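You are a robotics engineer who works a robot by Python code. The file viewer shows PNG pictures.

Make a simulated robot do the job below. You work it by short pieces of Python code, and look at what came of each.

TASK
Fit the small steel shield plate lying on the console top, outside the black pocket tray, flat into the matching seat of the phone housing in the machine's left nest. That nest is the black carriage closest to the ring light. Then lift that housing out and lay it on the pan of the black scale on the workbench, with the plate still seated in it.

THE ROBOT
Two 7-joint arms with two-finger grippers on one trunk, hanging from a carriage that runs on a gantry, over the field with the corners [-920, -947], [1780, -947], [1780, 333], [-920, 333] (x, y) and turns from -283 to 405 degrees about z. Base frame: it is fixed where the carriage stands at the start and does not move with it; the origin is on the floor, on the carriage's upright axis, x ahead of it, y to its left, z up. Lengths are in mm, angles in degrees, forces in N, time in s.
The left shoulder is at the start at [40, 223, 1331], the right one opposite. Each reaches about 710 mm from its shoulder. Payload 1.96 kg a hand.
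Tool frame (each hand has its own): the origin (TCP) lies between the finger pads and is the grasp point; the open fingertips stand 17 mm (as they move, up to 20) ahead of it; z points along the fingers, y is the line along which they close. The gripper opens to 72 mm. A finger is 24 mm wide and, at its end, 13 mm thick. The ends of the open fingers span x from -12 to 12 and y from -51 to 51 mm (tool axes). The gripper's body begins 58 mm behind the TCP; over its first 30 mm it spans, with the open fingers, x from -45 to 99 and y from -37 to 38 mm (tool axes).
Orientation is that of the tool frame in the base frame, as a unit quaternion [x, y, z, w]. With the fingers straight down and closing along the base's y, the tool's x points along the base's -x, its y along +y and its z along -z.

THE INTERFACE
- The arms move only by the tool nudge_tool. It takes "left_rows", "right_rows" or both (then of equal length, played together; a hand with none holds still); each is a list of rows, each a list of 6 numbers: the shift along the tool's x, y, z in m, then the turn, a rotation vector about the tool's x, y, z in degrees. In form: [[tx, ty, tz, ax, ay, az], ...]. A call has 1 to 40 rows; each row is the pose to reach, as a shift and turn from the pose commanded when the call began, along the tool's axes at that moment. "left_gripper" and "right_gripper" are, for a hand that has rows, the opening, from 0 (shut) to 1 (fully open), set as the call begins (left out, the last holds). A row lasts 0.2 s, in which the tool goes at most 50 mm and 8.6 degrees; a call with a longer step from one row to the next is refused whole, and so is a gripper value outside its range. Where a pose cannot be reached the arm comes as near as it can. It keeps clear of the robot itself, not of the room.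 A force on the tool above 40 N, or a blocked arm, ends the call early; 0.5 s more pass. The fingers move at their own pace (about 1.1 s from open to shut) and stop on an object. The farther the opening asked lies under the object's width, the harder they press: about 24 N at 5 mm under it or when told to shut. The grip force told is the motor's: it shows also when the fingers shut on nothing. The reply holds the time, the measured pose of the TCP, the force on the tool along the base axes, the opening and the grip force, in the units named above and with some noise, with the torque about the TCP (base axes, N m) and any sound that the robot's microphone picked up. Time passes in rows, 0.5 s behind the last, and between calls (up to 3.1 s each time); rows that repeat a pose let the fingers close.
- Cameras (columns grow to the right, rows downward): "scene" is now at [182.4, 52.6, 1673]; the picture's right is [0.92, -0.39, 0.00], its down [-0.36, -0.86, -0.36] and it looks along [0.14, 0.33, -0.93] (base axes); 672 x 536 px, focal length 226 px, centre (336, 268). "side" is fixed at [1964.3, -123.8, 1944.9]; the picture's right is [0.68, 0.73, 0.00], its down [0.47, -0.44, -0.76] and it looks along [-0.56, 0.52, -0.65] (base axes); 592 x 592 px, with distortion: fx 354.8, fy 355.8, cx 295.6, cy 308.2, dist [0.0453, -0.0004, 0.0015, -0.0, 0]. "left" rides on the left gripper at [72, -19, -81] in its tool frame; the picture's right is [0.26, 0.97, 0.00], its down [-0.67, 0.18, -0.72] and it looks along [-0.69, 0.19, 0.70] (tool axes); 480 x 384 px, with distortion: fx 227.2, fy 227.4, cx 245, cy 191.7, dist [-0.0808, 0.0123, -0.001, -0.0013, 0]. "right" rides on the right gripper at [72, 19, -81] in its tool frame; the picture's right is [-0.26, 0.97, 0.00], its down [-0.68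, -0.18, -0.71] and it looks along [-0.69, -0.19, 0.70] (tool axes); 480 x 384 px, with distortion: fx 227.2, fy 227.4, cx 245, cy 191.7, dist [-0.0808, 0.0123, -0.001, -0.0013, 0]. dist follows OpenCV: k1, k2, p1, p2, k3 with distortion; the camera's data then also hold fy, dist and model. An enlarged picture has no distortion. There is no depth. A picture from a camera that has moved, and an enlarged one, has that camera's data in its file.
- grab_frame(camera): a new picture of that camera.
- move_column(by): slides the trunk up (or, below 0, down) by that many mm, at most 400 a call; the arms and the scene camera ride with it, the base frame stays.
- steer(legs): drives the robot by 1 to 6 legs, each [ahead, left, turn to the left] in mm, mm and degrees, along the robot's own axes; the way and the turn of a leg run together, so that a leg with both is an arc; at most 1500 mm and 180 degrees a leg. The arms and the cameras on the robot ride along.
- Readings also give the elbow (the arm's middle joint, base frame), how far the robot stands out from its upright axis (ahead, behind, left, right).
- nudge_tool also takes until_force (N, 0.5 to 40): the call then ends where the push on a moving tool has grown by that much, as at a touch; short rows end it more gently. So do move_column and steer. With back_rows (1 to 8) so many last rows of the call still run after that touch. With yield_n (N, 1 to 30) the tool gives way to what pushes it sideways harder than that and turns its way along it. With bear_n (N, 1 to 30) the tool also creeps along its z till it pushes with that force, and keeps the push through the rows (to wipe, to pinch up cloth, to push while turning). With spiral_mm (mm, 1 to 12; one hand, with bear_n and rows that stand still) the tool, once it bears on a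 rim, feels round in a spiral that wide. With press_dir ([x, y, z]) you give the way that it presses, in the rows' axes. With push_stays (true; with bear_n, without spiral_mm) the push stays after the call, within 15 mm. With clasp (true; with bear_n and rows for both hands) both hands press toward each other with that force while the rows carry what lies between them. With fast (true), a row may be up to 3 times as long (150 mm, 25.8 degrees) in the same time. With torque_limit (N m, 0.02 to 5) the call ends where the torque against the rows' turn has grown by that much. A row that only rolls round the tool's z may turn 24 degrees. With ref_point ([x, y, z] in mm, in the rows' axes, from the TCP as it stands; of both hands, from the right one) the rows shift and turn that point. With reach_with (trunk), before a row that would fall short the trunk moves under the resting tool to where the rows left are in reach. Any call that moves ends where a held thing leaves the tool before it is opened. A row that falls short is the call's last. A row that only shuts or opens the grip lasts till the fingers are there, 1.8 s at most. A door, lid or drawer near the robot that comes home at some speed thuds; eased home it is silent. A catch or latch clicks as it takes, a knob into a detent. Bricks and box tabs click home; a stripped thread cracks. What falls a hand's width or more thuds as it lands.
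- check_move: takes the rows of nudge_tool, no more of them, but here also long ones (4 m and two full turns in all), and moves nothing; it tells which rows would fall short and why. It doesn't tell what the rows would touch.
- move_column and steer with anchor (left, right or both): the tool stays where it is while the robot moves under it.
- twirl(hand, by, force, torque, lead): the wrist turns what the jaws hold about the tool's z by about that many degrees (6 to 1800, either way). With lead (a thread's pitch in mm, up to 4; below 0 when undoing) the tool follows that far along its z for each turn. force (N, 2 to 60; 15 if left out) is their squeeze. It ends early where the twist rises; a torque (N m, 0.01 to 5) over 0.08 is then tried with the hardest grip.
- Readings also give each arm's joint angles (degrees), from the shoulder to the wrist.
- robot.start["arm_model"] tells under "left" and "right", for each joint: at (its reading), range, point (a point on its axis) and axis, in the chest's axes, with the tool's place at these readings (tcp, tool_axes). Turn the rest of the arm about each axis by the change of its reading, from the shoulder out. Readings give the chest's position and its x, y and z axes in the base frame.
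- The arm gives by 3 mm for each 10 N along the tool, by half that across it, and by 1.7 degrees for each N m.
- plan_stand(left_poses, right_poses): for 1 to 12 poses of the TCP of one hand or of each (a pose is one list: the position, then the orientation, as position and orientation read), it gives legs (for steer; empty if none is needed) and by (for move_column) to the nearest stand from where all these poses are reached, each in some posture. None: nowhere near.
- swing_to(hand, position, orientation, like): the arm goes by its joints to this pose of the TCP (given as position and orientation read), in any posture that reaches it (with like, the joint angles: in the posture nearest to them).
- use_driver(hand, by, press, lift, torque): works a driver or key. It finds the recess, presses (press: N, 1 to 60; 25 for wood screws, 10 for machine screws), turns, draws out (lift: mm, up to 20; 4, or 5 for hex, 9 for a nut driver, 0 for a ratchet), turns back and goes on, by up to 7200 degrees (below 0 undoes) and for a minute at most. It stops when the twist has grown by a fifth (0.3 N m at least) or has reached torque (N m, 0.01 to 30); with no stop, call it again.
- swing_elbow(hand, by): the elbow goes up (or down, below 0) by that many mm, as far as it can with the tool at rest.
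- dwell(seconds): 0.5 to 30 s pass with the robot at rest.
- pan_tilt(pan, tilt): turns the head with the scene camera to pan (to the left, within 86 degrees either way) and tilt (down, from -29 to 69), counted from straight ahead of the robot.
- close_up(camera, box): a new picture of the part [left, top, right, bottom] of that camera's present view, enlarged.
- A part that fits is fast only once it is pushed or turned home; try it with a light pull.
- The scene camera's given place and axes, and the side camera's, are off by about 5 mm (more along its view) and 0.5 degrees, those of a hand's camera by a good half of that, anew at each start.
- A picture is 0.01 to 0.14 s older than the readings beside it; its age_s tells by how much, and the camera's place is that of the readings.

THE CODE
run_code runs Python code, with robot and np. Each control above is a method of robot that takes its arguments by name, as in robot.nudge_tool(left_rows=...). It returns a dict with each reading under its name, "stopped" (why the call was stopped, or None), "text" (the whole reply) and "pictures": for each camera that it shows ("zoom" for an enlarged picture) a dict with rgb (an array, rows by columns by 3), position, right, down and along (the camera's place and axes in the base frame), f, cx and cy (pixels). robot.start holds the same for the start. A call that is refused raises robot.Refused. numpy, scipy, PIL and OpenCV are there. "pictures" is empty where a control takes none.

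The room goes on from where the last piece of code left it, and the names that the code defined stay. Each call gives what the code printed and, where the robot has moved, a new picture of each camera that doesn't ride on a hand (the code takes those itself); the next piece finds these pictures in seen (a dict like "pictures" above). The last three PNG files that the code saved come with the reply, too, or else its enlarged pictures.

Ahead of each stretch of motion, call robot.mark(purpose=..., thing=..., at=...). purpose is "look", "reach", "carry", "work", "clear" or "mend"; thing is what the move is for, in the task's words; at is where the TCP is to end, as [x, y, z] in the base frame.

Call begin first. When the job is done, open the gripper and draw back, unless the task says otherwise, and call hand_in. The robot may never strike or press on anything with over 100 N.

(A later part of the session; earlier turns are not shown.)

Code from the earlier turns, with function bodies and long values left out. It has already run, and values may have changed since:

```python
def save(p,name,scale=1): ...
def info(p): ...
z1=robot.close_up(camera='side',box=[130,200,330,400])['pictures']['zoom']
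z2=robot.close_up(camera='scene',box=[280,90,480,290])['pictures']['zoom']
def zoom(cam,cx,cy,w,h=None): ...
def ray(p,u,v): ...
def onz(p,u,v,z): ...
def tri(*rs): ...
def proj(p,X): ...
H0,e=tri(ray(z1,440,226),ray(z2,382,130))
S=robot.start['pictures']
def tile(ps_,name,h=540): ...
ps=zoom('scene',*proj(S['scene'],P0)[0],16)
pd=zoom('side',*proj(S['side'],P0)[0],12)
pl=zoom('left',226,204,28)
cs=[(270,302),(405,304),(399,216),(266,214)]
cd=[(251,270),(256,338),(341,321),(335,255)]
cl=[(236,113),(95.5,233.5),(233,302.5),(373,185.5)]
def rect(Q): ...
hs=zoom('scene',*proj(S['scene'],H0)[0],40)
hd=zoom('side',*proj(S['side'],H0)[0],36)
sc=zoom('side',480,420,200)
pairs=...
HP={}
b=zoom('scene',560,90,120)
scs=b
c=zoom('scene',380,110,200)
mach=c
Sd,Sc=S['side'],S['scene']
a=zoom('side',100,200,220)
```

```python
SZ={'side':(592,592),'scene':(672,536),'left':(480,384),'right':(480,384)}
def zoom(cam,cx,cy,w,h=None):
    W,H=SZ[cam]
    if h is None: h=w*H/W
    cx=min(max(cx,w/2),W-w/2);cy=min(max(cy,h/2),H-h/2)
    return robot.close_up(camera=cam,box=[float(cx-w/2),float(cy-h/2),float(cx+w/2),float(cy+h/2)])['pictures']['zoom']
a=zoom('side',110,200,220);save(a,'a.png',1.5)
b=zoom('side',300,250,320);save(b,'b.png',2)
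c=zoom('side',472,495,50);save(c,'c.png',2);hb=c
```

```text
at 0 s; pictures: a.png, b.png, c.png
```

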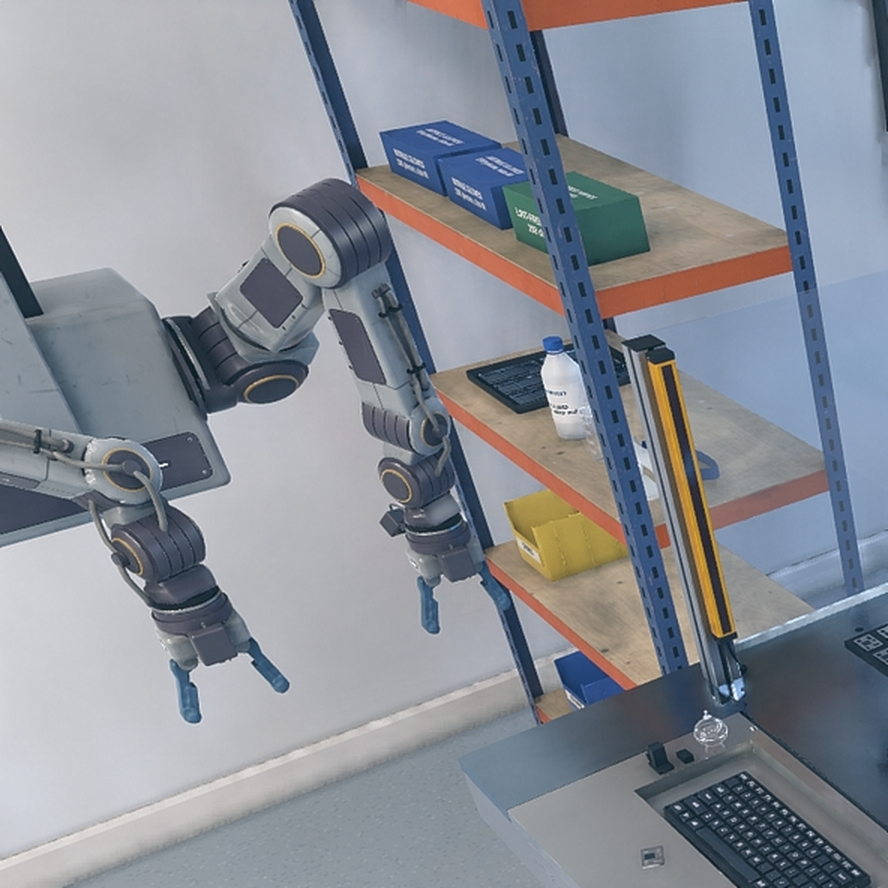

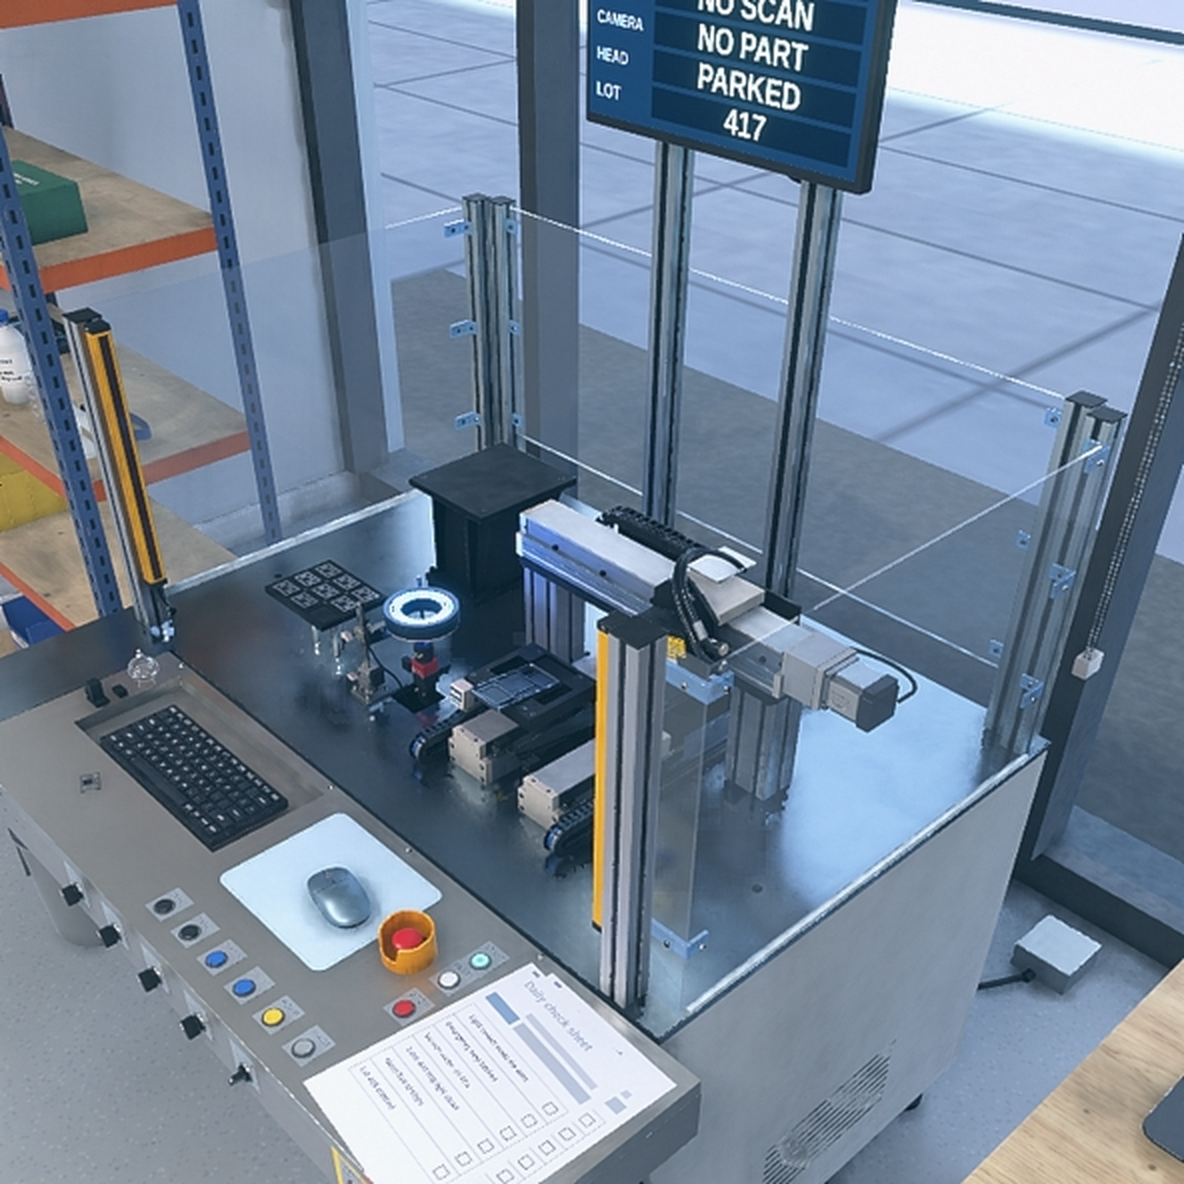

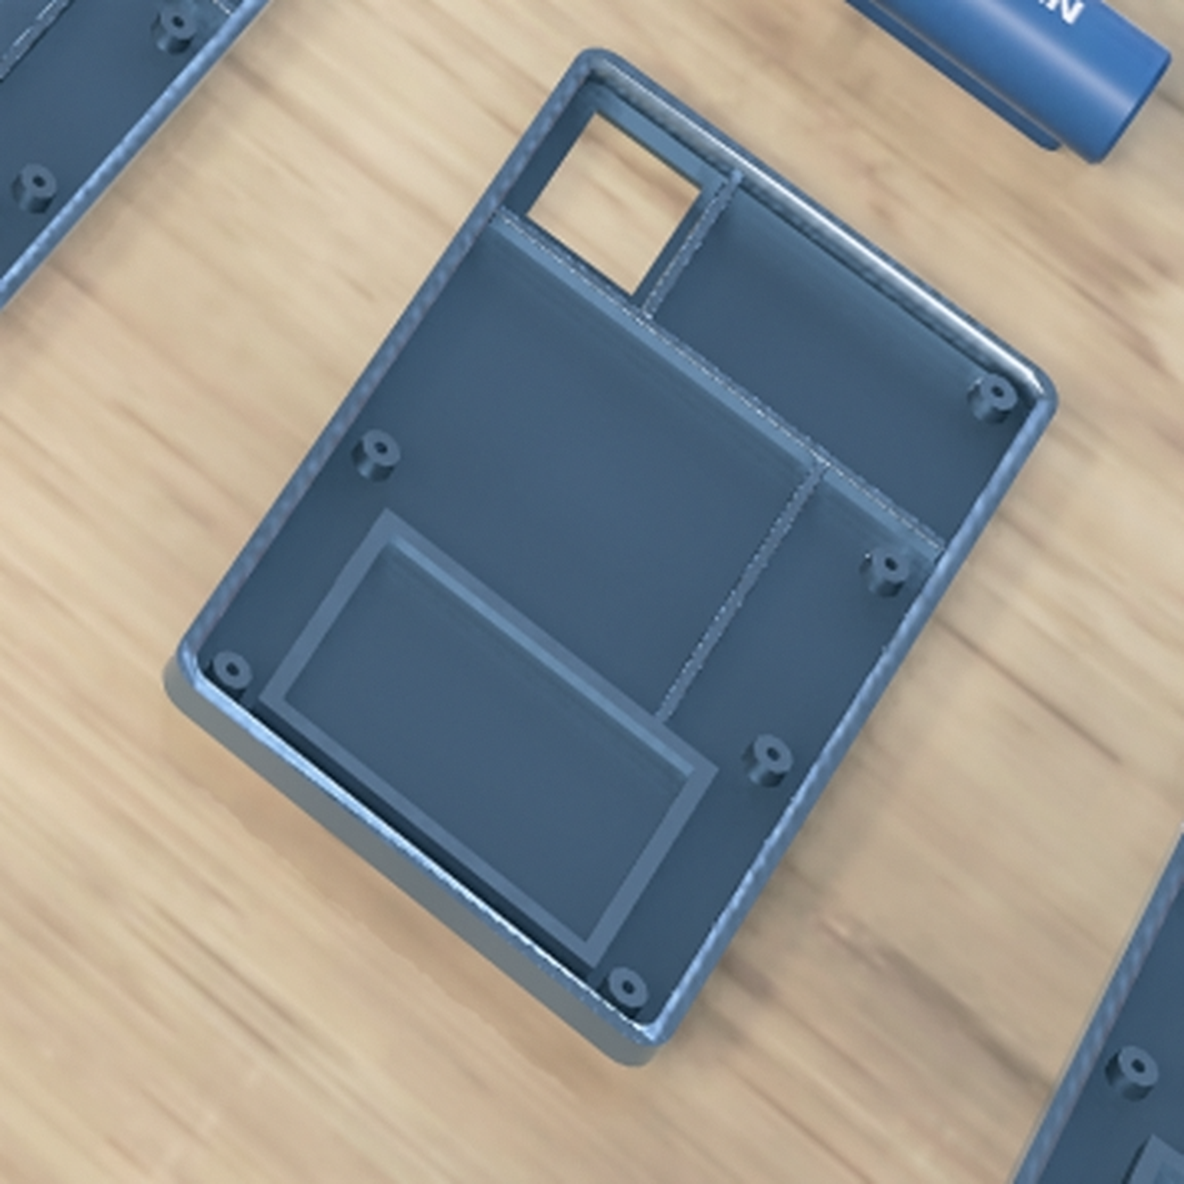

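```python
for nm,c in (('in',[(279,696),(585,945),(697,773),(394,539)]),('out',[(258,699),(594,972),(718,770),(386,508)]),('boss',[(232,668),(628,986),(771,752),(380,448)])):
    print(nm,rect([onz(hb,u/2,v/2,848) for u,v in c]))
print(onz(hb,997/2,390/2,848)-onz(hb,628/2,986/2,848))
from scipy.spatial.transform import Rotation as Rot, Slerp
AM=robot.start['arm_model']
def fk(q,side='left'):
    m=AM[side];R=np.eye(3);t=np.zeros(3);pts=[]
    for i in range(7):
        p=np.array(m['point'][i]);a=np.array(m['axis'][i]);a=a/np.linalg.norm(a)
        pts.append(R@p+t)
        Ri=Rot.from_rotvec(a*np.radians(q[i]-m['at'][i])).as_matrix()
        t=R@(p-Ri@p)+t;R=R@Ri
    return R@np.array(m['tcp'])+t,R@np.array(m['tool_axes']).T,np.array(pts)
def Rdown(yaw): return Rot.from_euler('z',yaw,degrees=True).as_matrix()@np.diag([-1.,1,-1])
def pose(p,R): return [float(x) for x in p]+[float(x) for x in Rot.from_matrix(R).as_quat()]
for name,ps_ in {'plate':[pose([495,343,820],Rdown(65.5))],'nest':[pose([823,750,918],Rdown(90)),pose([823,851,905],Rdown(90))],
   'both':[pose([495,343,820],Rdown(65.5)),pose([823,750,918],Rdown(90)),pose([823,851,905],Rdown(90))],'scale':[pose([1847,935,880],Rdown(90))],'scale0':[pose([1847,935,880],Rdown(0))]}.items():
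    for h in('left','right'):
        r=robot.plan_stand(**{h+'_poses':ps_});print(name,h,r['text'] if isinstance(r,dict) else r)
```

```text
in {'c': array([1978.69,  537.71,  848.  ]), 'L': array([39.1 , 28.52, 38.56, 27.71]), 'ang': array([   0.43,   90.29, -178.36,  -90.86])}
out {'c': array([1978.61,  537.88,  848.  ]), 'L': array([42.85, 32.8 , 42.62, 32.68]), 'ang': array([   0.55,   91.31, -179.29,  -89.08])}
boss {'c': array([1978.32,  541.75,  848.  ]), 'L': array([50.34, 38.03, 50.12, 37.91]), 'ang': array([   0.97,   91.29, -178.89,  -89.04])}
[ -1.84 100.33   0.  ]
plate left legs: [[75.0, 0.0, 0.0]]
by: -200.0
plate right legs: [[225.0, 300.0, 0.0]]
by: -100.0
nest left legs: [[525.0, 329.9, 0.0]]
by: -100.0
nest right legs: [[525.0, 329.9, 0.0], [0.0, 0.0, 90.0]]
by: -200.0
both left legs: [[525.0, 329.9, 0.0]]
by: -100.0
both right legs: [[600.0, 329.9, 0.0], [0.0, 0.0, 90.0]]
by: -100.0
scale left legs: None
by: None
scale right legs: None
by: None
scale0 left legs: None
by: None
scale0 right legs: None
by: None
at 0 s; pictures: scene, side
```

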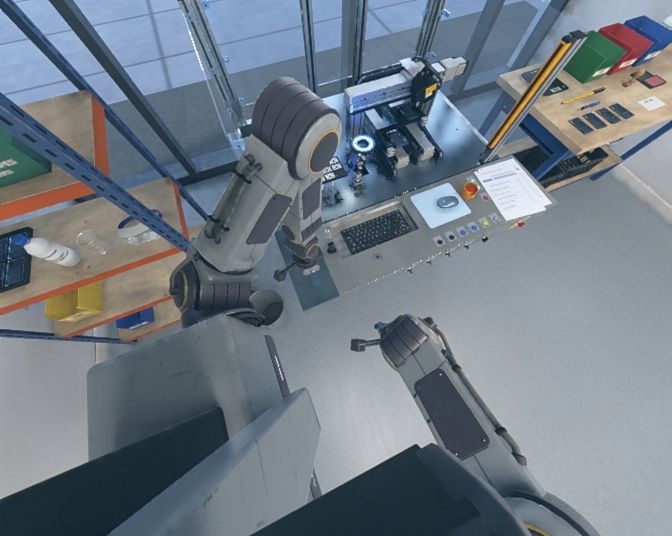

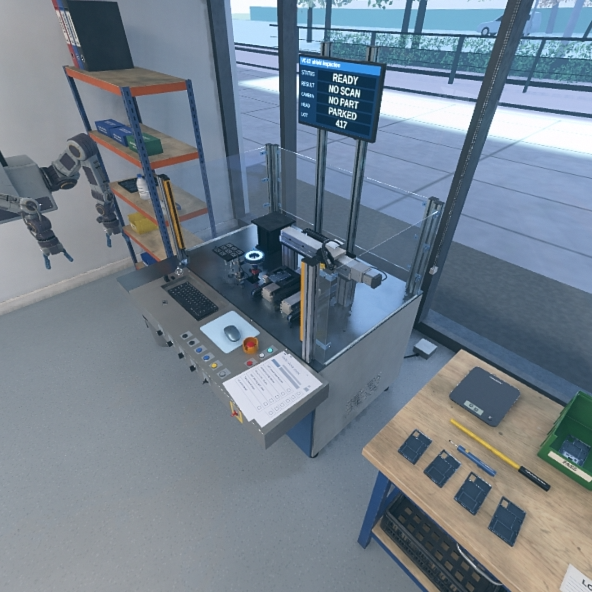

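```python
from scipy.optimize import least_squares
def ik(p,R,stand,q0=None,side='left',n=6,wm=0.02):
    cx,cy,h,cz=stand
    Rc=Rot.from_euler('z',h,degrees=True).as_matrix()
    pc=Rc.T@(np.array(p,float)-[cx,cy,cz]);Rt=Rc.T@R
    rg=np.array(AM[side]['range']);mid=rg.mean(1);hw=(rg[:,1]-rg[:,0])/2
    def f(q):
        t,Rr,_=fk(q,side)
        return np.r_[(t-pc)/5,np.degrees(Rot.from_matrix(Rr@Rt.T).as_rotvec()),0.3*((q-mid)/hw)**3]
    rng=np.random.default_rng(0);out=[]
    starts=[np.clip(q0 if q0 is not None else AM[side]['at'],rg[:,0]+.5,rg[:,1]-.5)]+[mid+hw*rng.uniform(-.7,.7,7) for _ in range(n)]
    for s in starts:
        r=least_squares(f,s,bounds=(rg[:,0],rg[:,1]),max_nfev=60)
        t,_,pts=fk(r.x,side)
        out.append((round(r.cost,4),round(float(np.linalg.norm(t-pc)),1),r.x.round(0),(Rc@pts[3]+[cx,cy,cz]).round(0)))
    return out
T={'plate':([495,343,820],Rdown(65.5)),'plateUp':([495,343,920],Rdown(65.5)),'push':([823,745,918],Rdown(90)),'grasp':([823,851,905],Rdown(90)),'up':([823,851,1000],Rdown(90))}
for st in [(150,0,0,1200),(300,0,20,1200),(500,0,45,1200),(600,300,0,1200),(700,320,30,1200),(800,320,45,1200)]:
    print(st)
    for k,(p,R) in T.items():
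        print('  ',k,ik(p,R,st,n=0)[0])
for st in [(1600,330,0,1200),(1700,330,20,1200),(1770,330,30,1200),(1770,330,45,1200)]:
    print(st,ik([1847,940,880],Rdown(90),st,n=0)[0])
```

```text
(150, 0, 0, 1200)
   plate (np.float64(0.0008), 0.0, array([110.,  33.,   8.,  99.,  18.,  -8.,  33.]), array([ 406.,  363., 1249.]))
   plateUp (np.float64(0.0061), 0.0, array([134.,  32.,   0., 111.,  22., -16.,  35.]), array([ 370.,  360., 1333.]))
   push (np.float64(1287.0211), 226.0, array([ 86.,  39.,   3.,  12.,   0., -52.,  50.]), array([ 389.,  387., 1158.]))
   grasp (np.float64(2029.5431), 287.2, array([ 85.,  45.,   4.,  12.,   0., -47.,  45.]), array([ 373.,  405., 1155.]))
   up (np.float64(1906.0562), 274.5, array([ 94.,  45.,  -3.,  12.,   0., -53.,  45.]), array([ 376.,  407., 1185.]))
(300, 0, 20, 1200)
   plate (np.float64(0.0023), 0.0, array([107.,  31.,  21., 114.,  30.,   6.,  25.]), array([ 430.,  420., 1241.]))
   plateUp (np.float64(0.0127), 0.0, array([128.,  39.,  25., 127.,  44.,  -3.,  28.]), array([ 379.,  431., 1309.]))
   push (np.float64(852.691), 182.5, array([ 86.,  23.,   1.,  12.,  -0., -55.,  47.]), array([ 451.,  399., 1157.]))
   grasp (np.float64(1511.0138), 246.1, array([ 85.,  28.,   2.,  12.,   0., -50.,  42.]), array([ 433.,  415., 1154.]))
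   up (np.float64(1404.9604), 233.9, array([ 93.,  28.,  -2.,  12.,   0., -56.,  42.]), array([ 436.,  418., 1185.]))
(500, 0, 45, 1200)
   plate (np.float64(0.0087), 0.0, array([105.,  35.,  21., 126.,  31.,  19.,   3.]), array([ 427.,  440., 1233.]))
   plateUp (np.float64(0.0415), 0.0, array([132.,  36.,  19., 142.,  38.,   7.,  11.]), array([ 392.,  415., 1325.]))
   push (np.float64(545.617), 145.0, array([ 86.,   6.,   0.,  12.,   0., -59.,  39.]), array([ 533.,  387., 1156.]))
   grasp (np.float64(1165.0526), 215.0, array([ 86.,  11.,   1.,  12.,   0., -52.,  34.]), array([ 516.,  399., 1153.]))
   up (np.float64(1072.1897), 203.2, array([ 93.,  11.,  -1.,  12.,   0., -59.,  34.]), array([ 518.,  402., 1186.]))
(600, 300, 0, 1200)
   plate (np.float64(0.0352), 0.0, array([  6.,  14.,  55., 121.,  10., 107.,  18.]), array([651., 562., 941.]))
   plateUp (np.float64(41.4767), 33.0, array([ 10.,  12.,  50., 136.,  -0., 115.,  14.]), array([666., 555., 941.]))
   push (np.float64(0.0079), 0.0, array([122.,  15., -54., 121., -38.,  -7.,  51.]), array([ 858.,  612., 1316.]))
   grasp (np.float64(0.0021), 0.0, array([119.,  34., -56.,  95., -38., -20.,  49.]), array([ 826.,  687., 1284.]))
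   up (np.float64(0.0063), 0.0, array([131.,  25., -71., 100., -46., -30.,  50.]), array([ 817.,  655., 1341.]))
(700, 320, 30, 1200)
   plate (np.float64(0.0356), 0.0, array([  9.,  13.,  35., 121.,  19., 107.,  17.]), array([616., 581., 942.]))
   plateUp (np.float64(41.1031), 32.8, array([ 14.,   7.,  25., 137.,  -0., 115.,  10.]), array([648., 569., 942.]))
   push (np.float64(0.0089), 0.0, array([133.,  37.,  10., 120.,  33.,  -9.,  33.]), array([ 695.,  752., 1324.]))
   grasp (np.float64(0.003), 0.0, array([125.,  23., -16.,  97.,  -1., -25.,  33.]), array([ 751.,  731., 1315.]))
   up (np.float64(0.0093), 0.0, array([137.,   8., -34., 102., -22., -35.,  42.]), array([ 764.,  674., 1370.]))
(800, 320, 45, 1200)
   plate (np.float64(0.068), 0.0, array([ -55.,   53.,   82.,  114.,  -80.,   27., -127.]), array([ 430.,  534., 1100.]))
   plateUp (np.float64(0.0525), 0.0, array([  67.,  131.,  -50.,  132.,  -63.,    3., -146.]), array([ 415.,  508., 1256.]))
   push (np.float64(0.009), 0.0, array([130.,  39.,  18., 122.,  39.,  -6.,  21.]), array([ 684.,  741., 1314.]))
   grasp (np.float64(0.0024), 0.0, array([124.,  34.,   9.,  95.,  28., -23.,   9.]), array([ 710.,  746., 1298.]))
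   up (np.float64(0.0094), 0.0, array([142.,  28.,   1., 101.,  27., -34.,  11.]), array([ 700.,  708., 1364.]))
(1600, 330, 0, 1200) (np.float64(0.0012), 0.0, array([115.,  49., -42.,  71., -26., -34.,  47.]), array([1790.,  762., 1248.]))
(1700, 330, 20, 1200) (np.float64(0.0008), 0.0, array([111.,  32., -35.,  75., -27., -31.,  44.]), array([1806.,  765., 1254.]))
(1770, 330, 30, 1200) (np.float64(0.001), 0.0, array([111.,  28., -30.,  77., -22., -31.,  36.]), array([1815.,  767., 1260.]))
(1770, 330, 45, 1200) (np.float64(0.0008), 0.0, array([102.,  23.,   9.,  56.,  19., -43.,  11.]), array([1743.,  756., 1224.]))
at 0 s; pictures: none, as the robot has not moved
```

```python
a=zoom('left',150,160,140);b=zoom('left',330,200,140)
tile([a,b],'a.png',700)
uv=proj(Sd,[203,307,1040])[0];c=zoom('side',*uv,40)
uv=proj(Sd,[309,30,1091])[0];d=zoom('side',*uv,40)
tile([c,d],'b.png',800)
r=robot.grab_frame(camera='right')['pictures']['right'];save(r,'c.png',2)
```

```text
at 0 s; pictures: a.png, b.png, c.png
```

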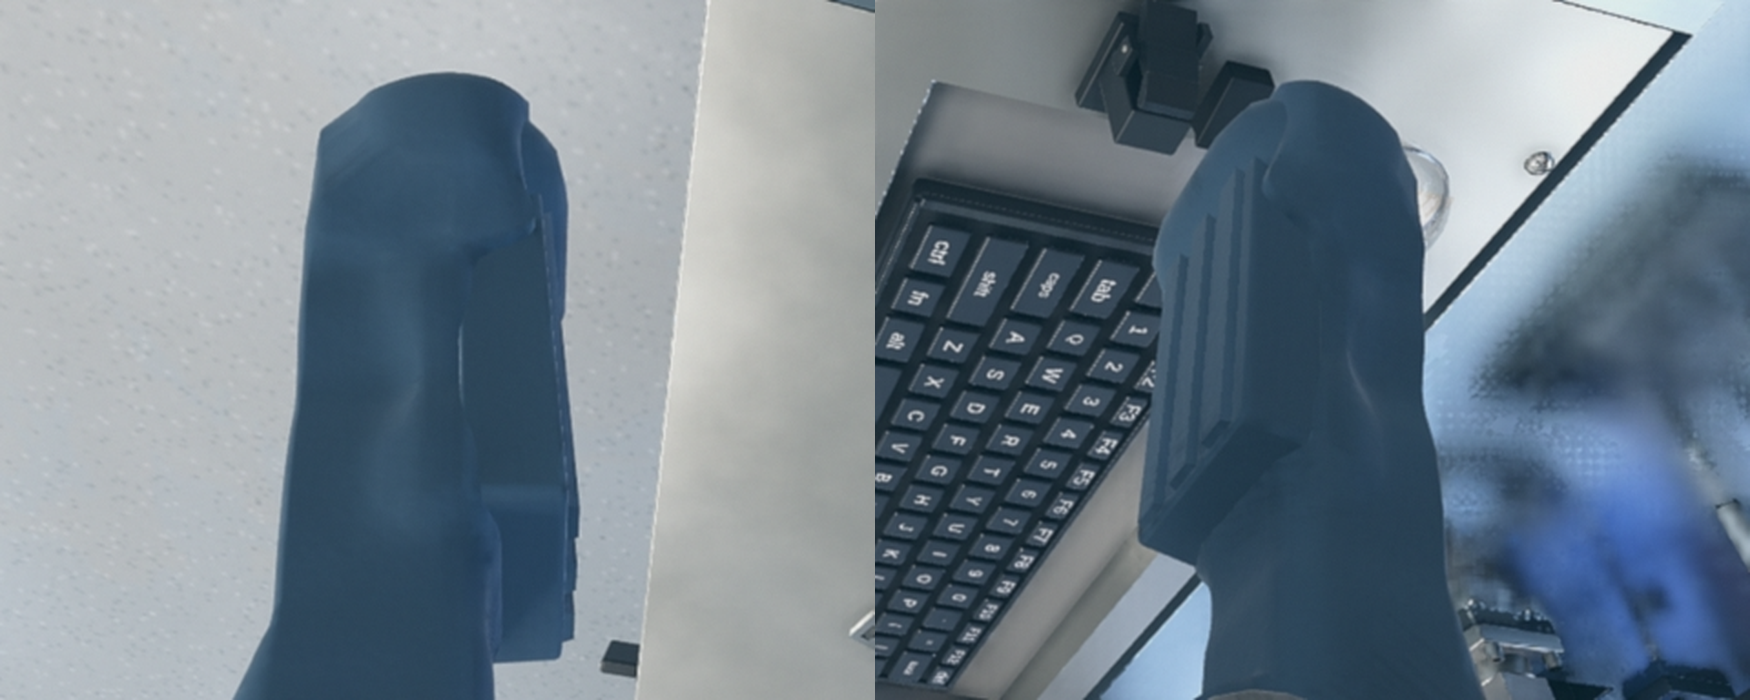

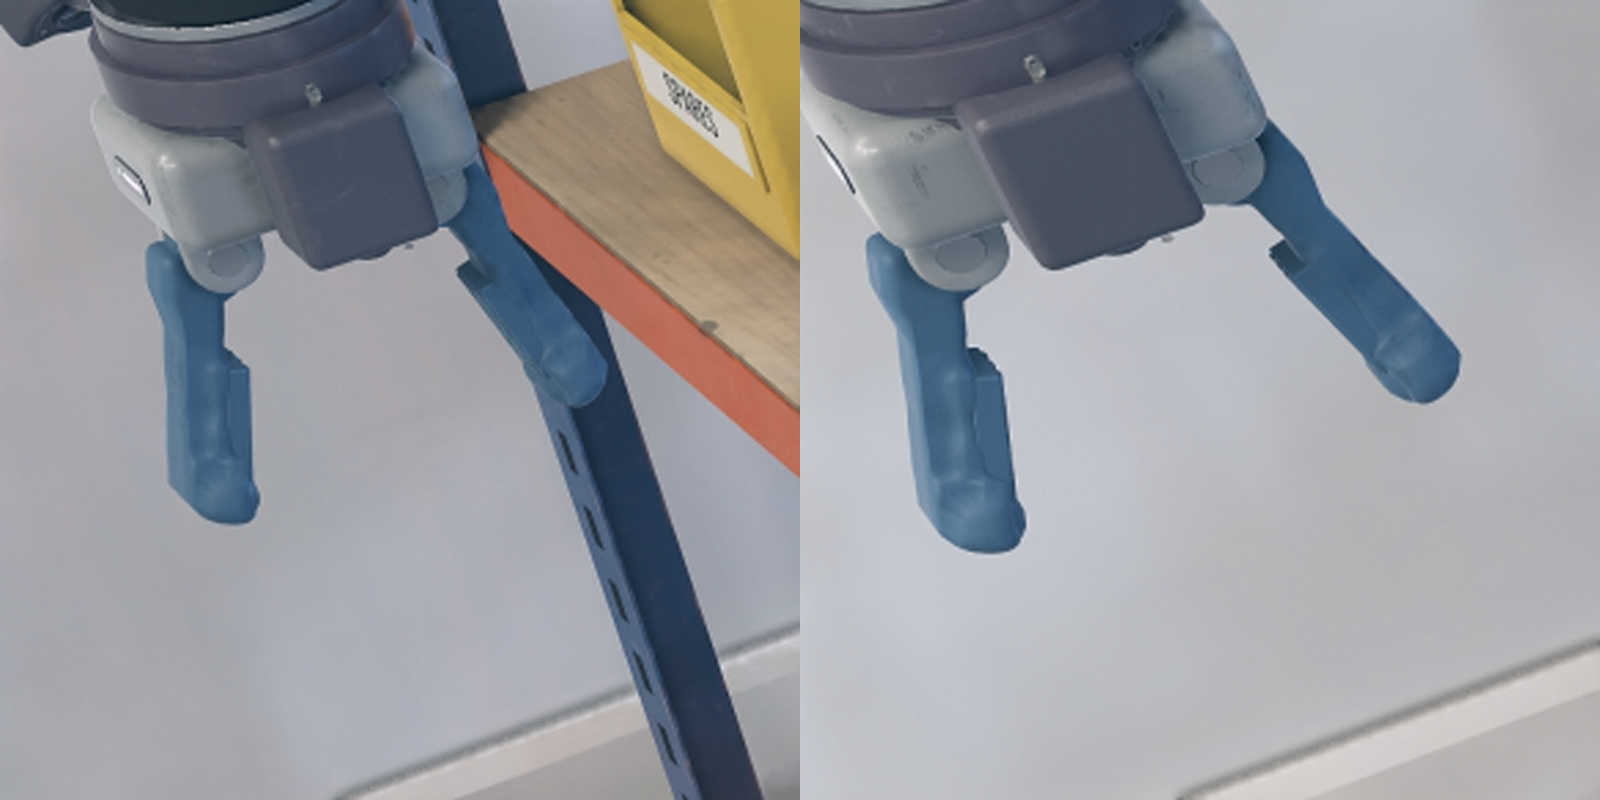

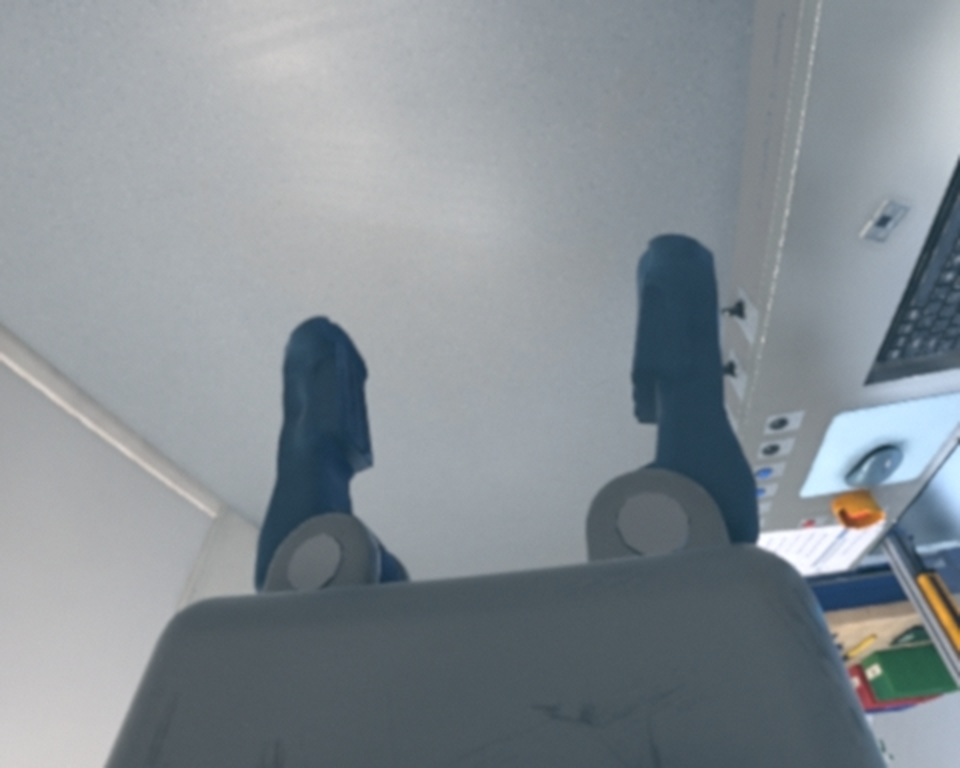

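```python
last=robot.start
def show(r):
    global last
    last=r
    R=Rot.from_quat(r['left_orientation']).as_matrix()
    e=Rot.from_matrix(R@np.diag([-1.,1,-1])).as_euler('ZYX',degrees=True)
    print('t',r['t'],'stop',r['stopped'],'| p',r['left_position'],'ypr',e.round(2),'F',r['left_force'],'gap',r['left_finger_gap'],'gf',r['left_gripper_force'],'q',r['left_joint angles'],'base',r['robot x, y, heading'],r['chest position'][2],{k:v for k,v in r.items() if 'sound' in k or 'mean' in k or 'heard' in k})
    return r
def cur(): return np.array(last['left_position'],float),Rot.from_quat(last['left_orientation']).as_matrix()
def rows_to(pts,R1=None,v=30,w=6,nmin=3):
    p0,R0=cur()
    pts=np.vstack([p0,np.atleast_2d(np.array(pts,float))])
    u=np.linspace(0,1,400)[:,None]
    from math import comb
    m=len(pts)-1
    C=sum(comb(m,i)*u**i*(1-u)**(m-i)*pts[i] for i in range(m+1))
    s=np.r_[0,np.cumsum(np.linalg.norm(np.diff(C,axis=0),axis=1))]
    rv=np.zeros(3) if R1 is None else np.degrees(Rot.from_matrix(R0.T@R1).as_rotvec())
    n=int(min(40,max(nmin,np.ceil(1.3*s[-1]/v),np.ceil(1.3*np.linalg.norm(rv)/w))))
    rows=[]
    for i in range(1,n+1):
        x=i/n;f=0.4*x+0.6*(3*x*x-2*x**3)
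        p=np.array([np.interp(f*s[-1],s,C[:,k]) for k in range(3)])
        rows.append([float(a) for a in np.r_[R0.T@(p-p0)/1000,rv*f]])
    return rows
robot.mark(purpose='reach',thing='shield plate',at=[495,343,850])
show(robot.steer(legs=[[200,0,0]]))
show(robot.move_column(by=-125))
rows=rows_to([[495,343,905],[495,343,850]],Rdown(65.5),w=8)
print(robot.check_move(left_rows=rows)['text'])
```

```text
t 1.8 stop None | p [401.8, 308.6, 1040.1] ypr [0.   0.23 0.  ] F [0.1, 0.6, 0.3] gap 72.1 gf 0.0 q [133.9, 14.9, -22.4, 143.8, -6.4, 11.3, -27.3] base [199.7, -1.4, -0.3] 1330.4 {}
t 4.0 stop None | p [401.2, 308.6, 914.9] ypr [0.   0.23 0.  ] F [-0.2, 0.2, 0.8] gap 72.1 gf 0.0 q [134.3, 14.9, -22.4, 143.9, -6.3, 11.0, -27.2] base [199.4, 1.8, -0.1] 1206.3 {}
every row is in reach
at 4 s; pictures: scene, side
```

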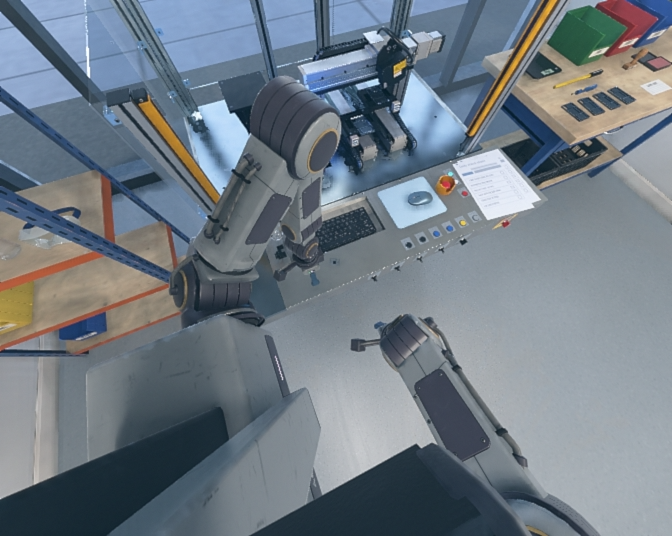

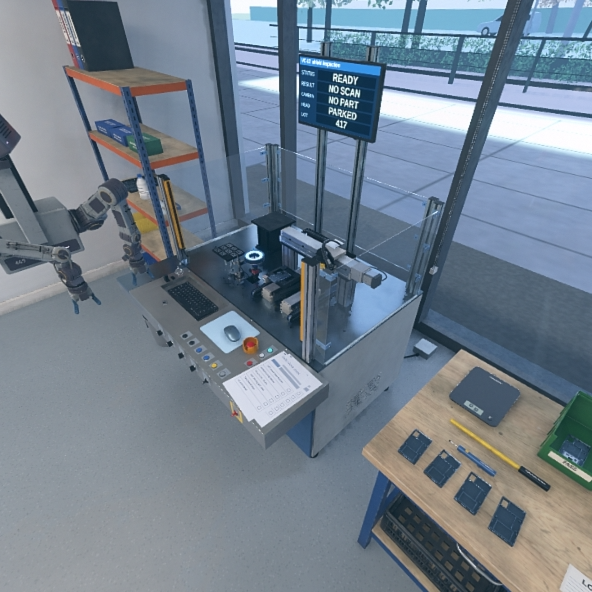

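```python
def look(cam,X,w):
    f=robot.grab_frame(camera=cam)['pictures'][cam]
    return zoom(cam,*proj(f,X)[0],w)
pl2=look('left',[495,343,803],80)
rows=rows_to([[495,343,900],[495,343,840]],Rdown(65.5),w=8)
r=show(robot.nudge_tool(left_rows=rows,left_gripper=0.66))
print(r['text'], r['pictures'].keys())
pl3=look('left',[495,343,803],110)
f=robot.grab_frame(camera='left')['pictures']['left']
save(pl2,'a.png',2);save(pl3,'b.png',2);tile([f,look('side',[495,343,815],40)],'c.png',700)
```

```text
t 6.9 stop None | p [495.6, 342.5, 840.3] ypr [65.66  0.06 -0.1 ] F [0.5, -0.1, 0.7] gap 48.1 gf 0.1 q [116.3, 23.6, -10.1, 112.6, 0.8, -1.3, 40.1] base [199.4, 1.8, -0.1] 1206.3 {}
t: 6.9
left_position: [495.6, 342.5, 840.3]
left_orientation: [-0.542, 0.84, -0.001, 0.0]
left_force: [0.5, -0.1, 0.7]
left_torque: [0.0, -0.01, 0.0]
left_finger_gap: 48.1
left_gripper_force: 0.1
left_joint angles: [116.3, 23.6, -10.1, 112.6, 0.8, -1.3, 40.1]
left_elbow: [463.2, 332.4, 1287.9]
right_position: [508.6, 30.6, 966.1]
right_orientation: [0.0, 1.0, 0.0, 0.0]
right_force: [0.4, -0.6, -0.4]
right_torque: [-0.01, -0.02, 0.0]
right_finger_gap: 71.9
right_gripper_force: 0.1
right_joint angles: [117.6, -10.2, 60.2, 98.9, 51.7, -21.8, 19.2]
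right_elbow: [468.2, -153.2, 1310.6]
left joints allow a turn about the tool's z of: [240.0, -150.0]
trunk travel left (down, up): [-529.0, 311.0]
robot x, y, heading: [199.4, 1.8, -0.1]
stands out: [355.0, 94.0, 391.0, 282.0]
chest position: [198.2, 0.2, 1206.3]
chest axes: [[1.0, 0.0, 0.0], [0.0, 1.0, 0.0], [0.0, 0.0, 1.0]]
head pan, tilt: [67.0, 68.8] dict_keys([])
at 7 s; pictures: scene, side, a.png, b.png, c.png
```

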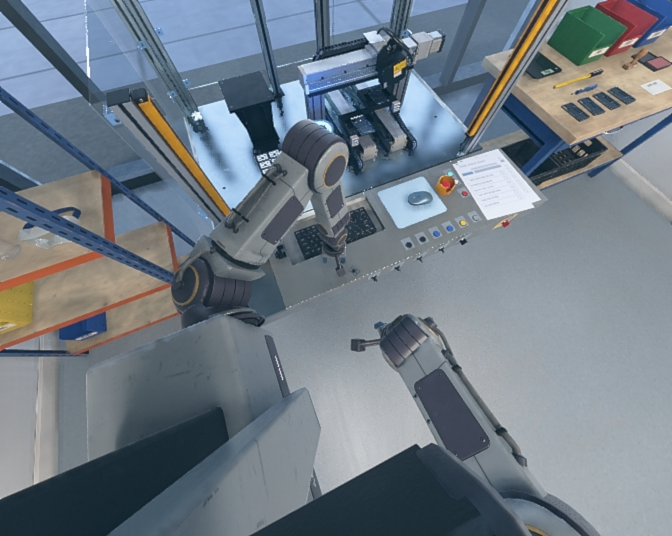

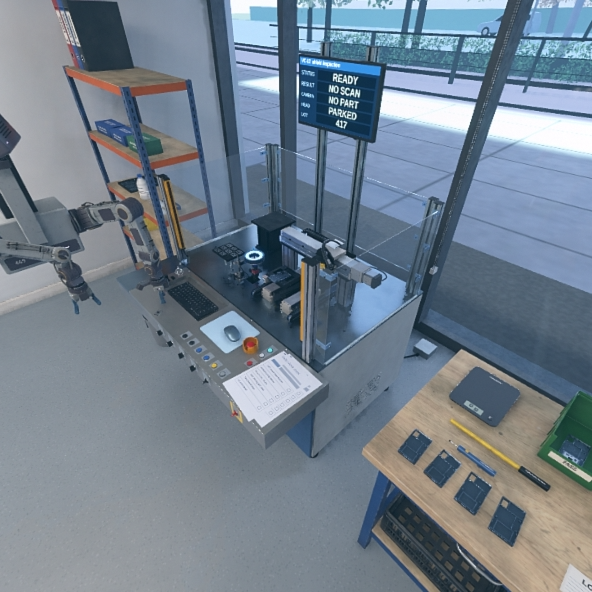

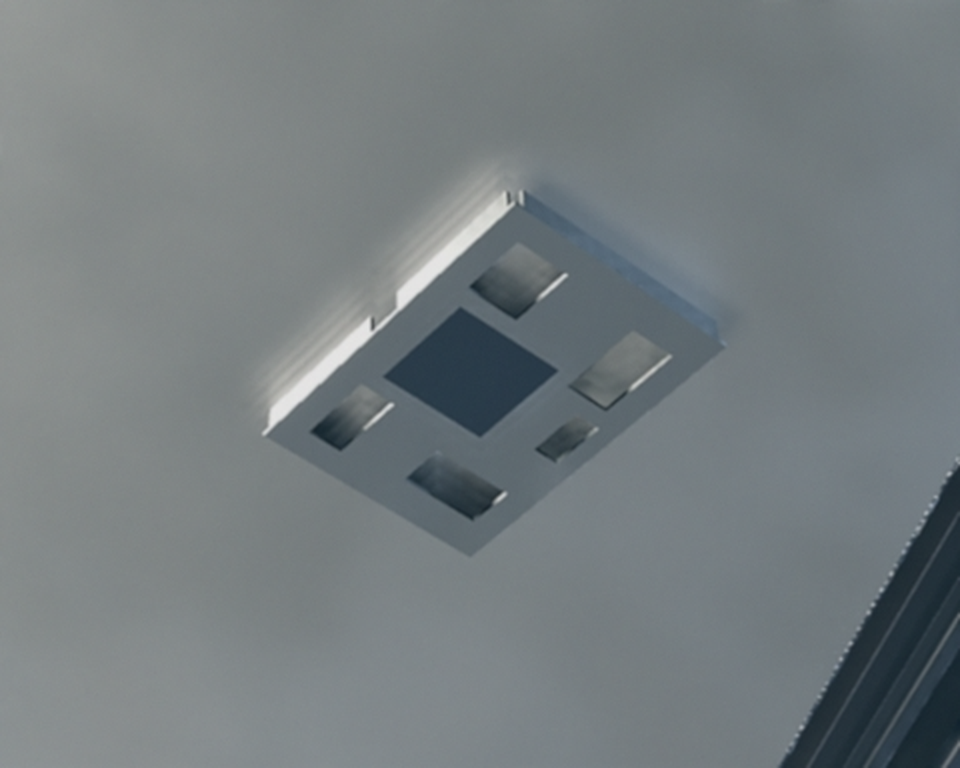

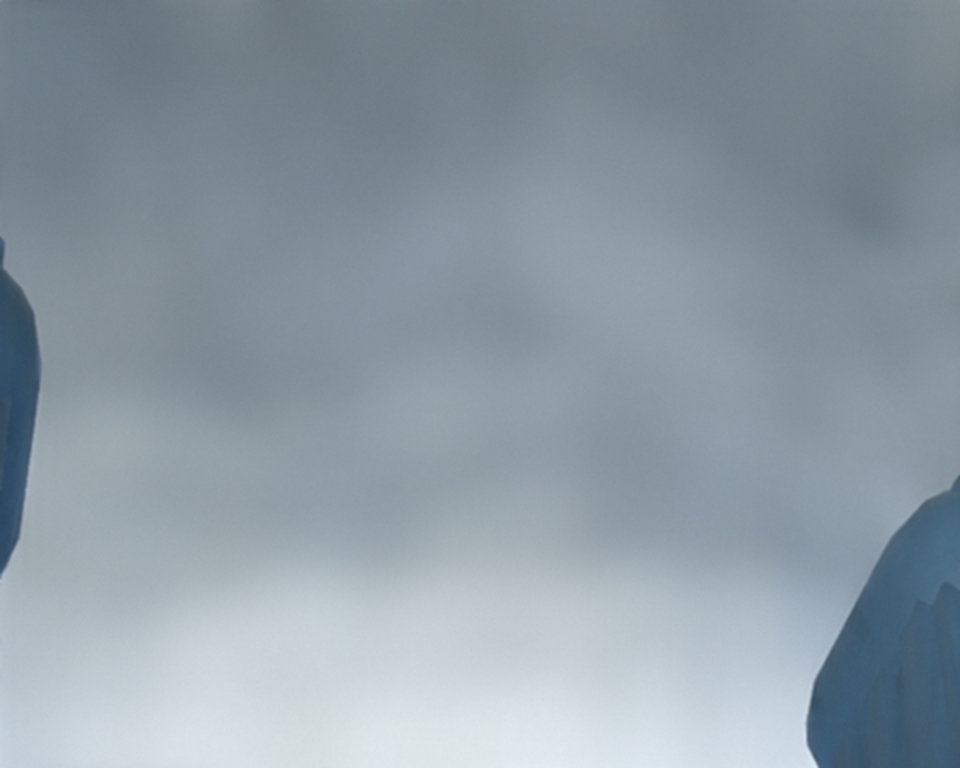

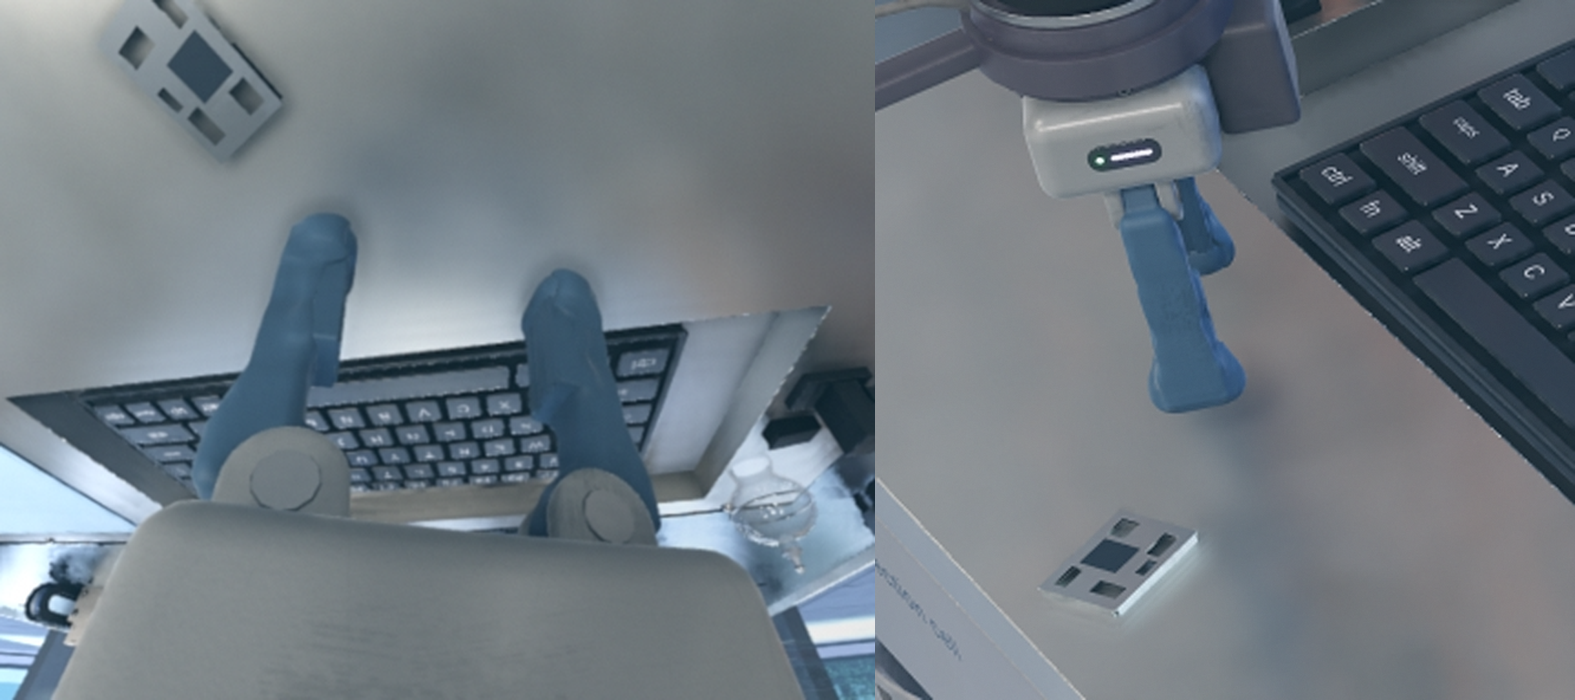

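```python
f=robot.grab_frame(camera='left')['pictures']['left']
P1=onz(f,190*384/700,70*384/700,803);print(P1)
pl3=zoom('left',105,50,130)
pd3=look('side',P1,36);ps3=look('scene',P1,42)
save(pl3,'a.png',2);tile([pd3,ps3],'b.png',800)
print(info(pl3),info(pd3),info(ps3))
tile([look('side',H0,45),look('scene',H0,60)],'c.png',700)
```

```text
[551.21 278.66 803.  ]
{'position': array([484.1, 268.7, 921.2]), 'right': array([-0.99,  0.16, -0.  ]), 'down': array([0.11, 0.69, 0.71]), 'along': array([ 0.12,  0.7 , -0.7 ]), 'f': 703.3, 'cx': 711.3, 'cy': 660.2, 'age_s': 0.056, 'rgb': (384, 480, 3)} {'position': array([1964.3, -123.8, 1944.9]), 'right': array([0.68, 0.73, 0.  ]), 'down': array([ 0.47, -0.44, -0.76]), 'along': array([-0.56,  0.52, -0.65]), 'f': 5612.9, 'cx': 2450.9, 'cy': 216.8, 'age_s': 0.114, 'rgb': (592, 592, 3)} {'position': array([ 381.4,   52.6, 1547.3]), 'right': array([ 0.92, -0.39,  0.  ]), 'down': array([-0.36, -0.86, -0.36]), 'along': array([ 0.14,  0.33, -0.93]), 'f': 3614.0, 'cx': 27.2, 'cy': 204.8, 'age_s': 0.054, 'rgb': (536, 672, 3)}
at 7 s; pictures: a.png, b.png, c.png
```

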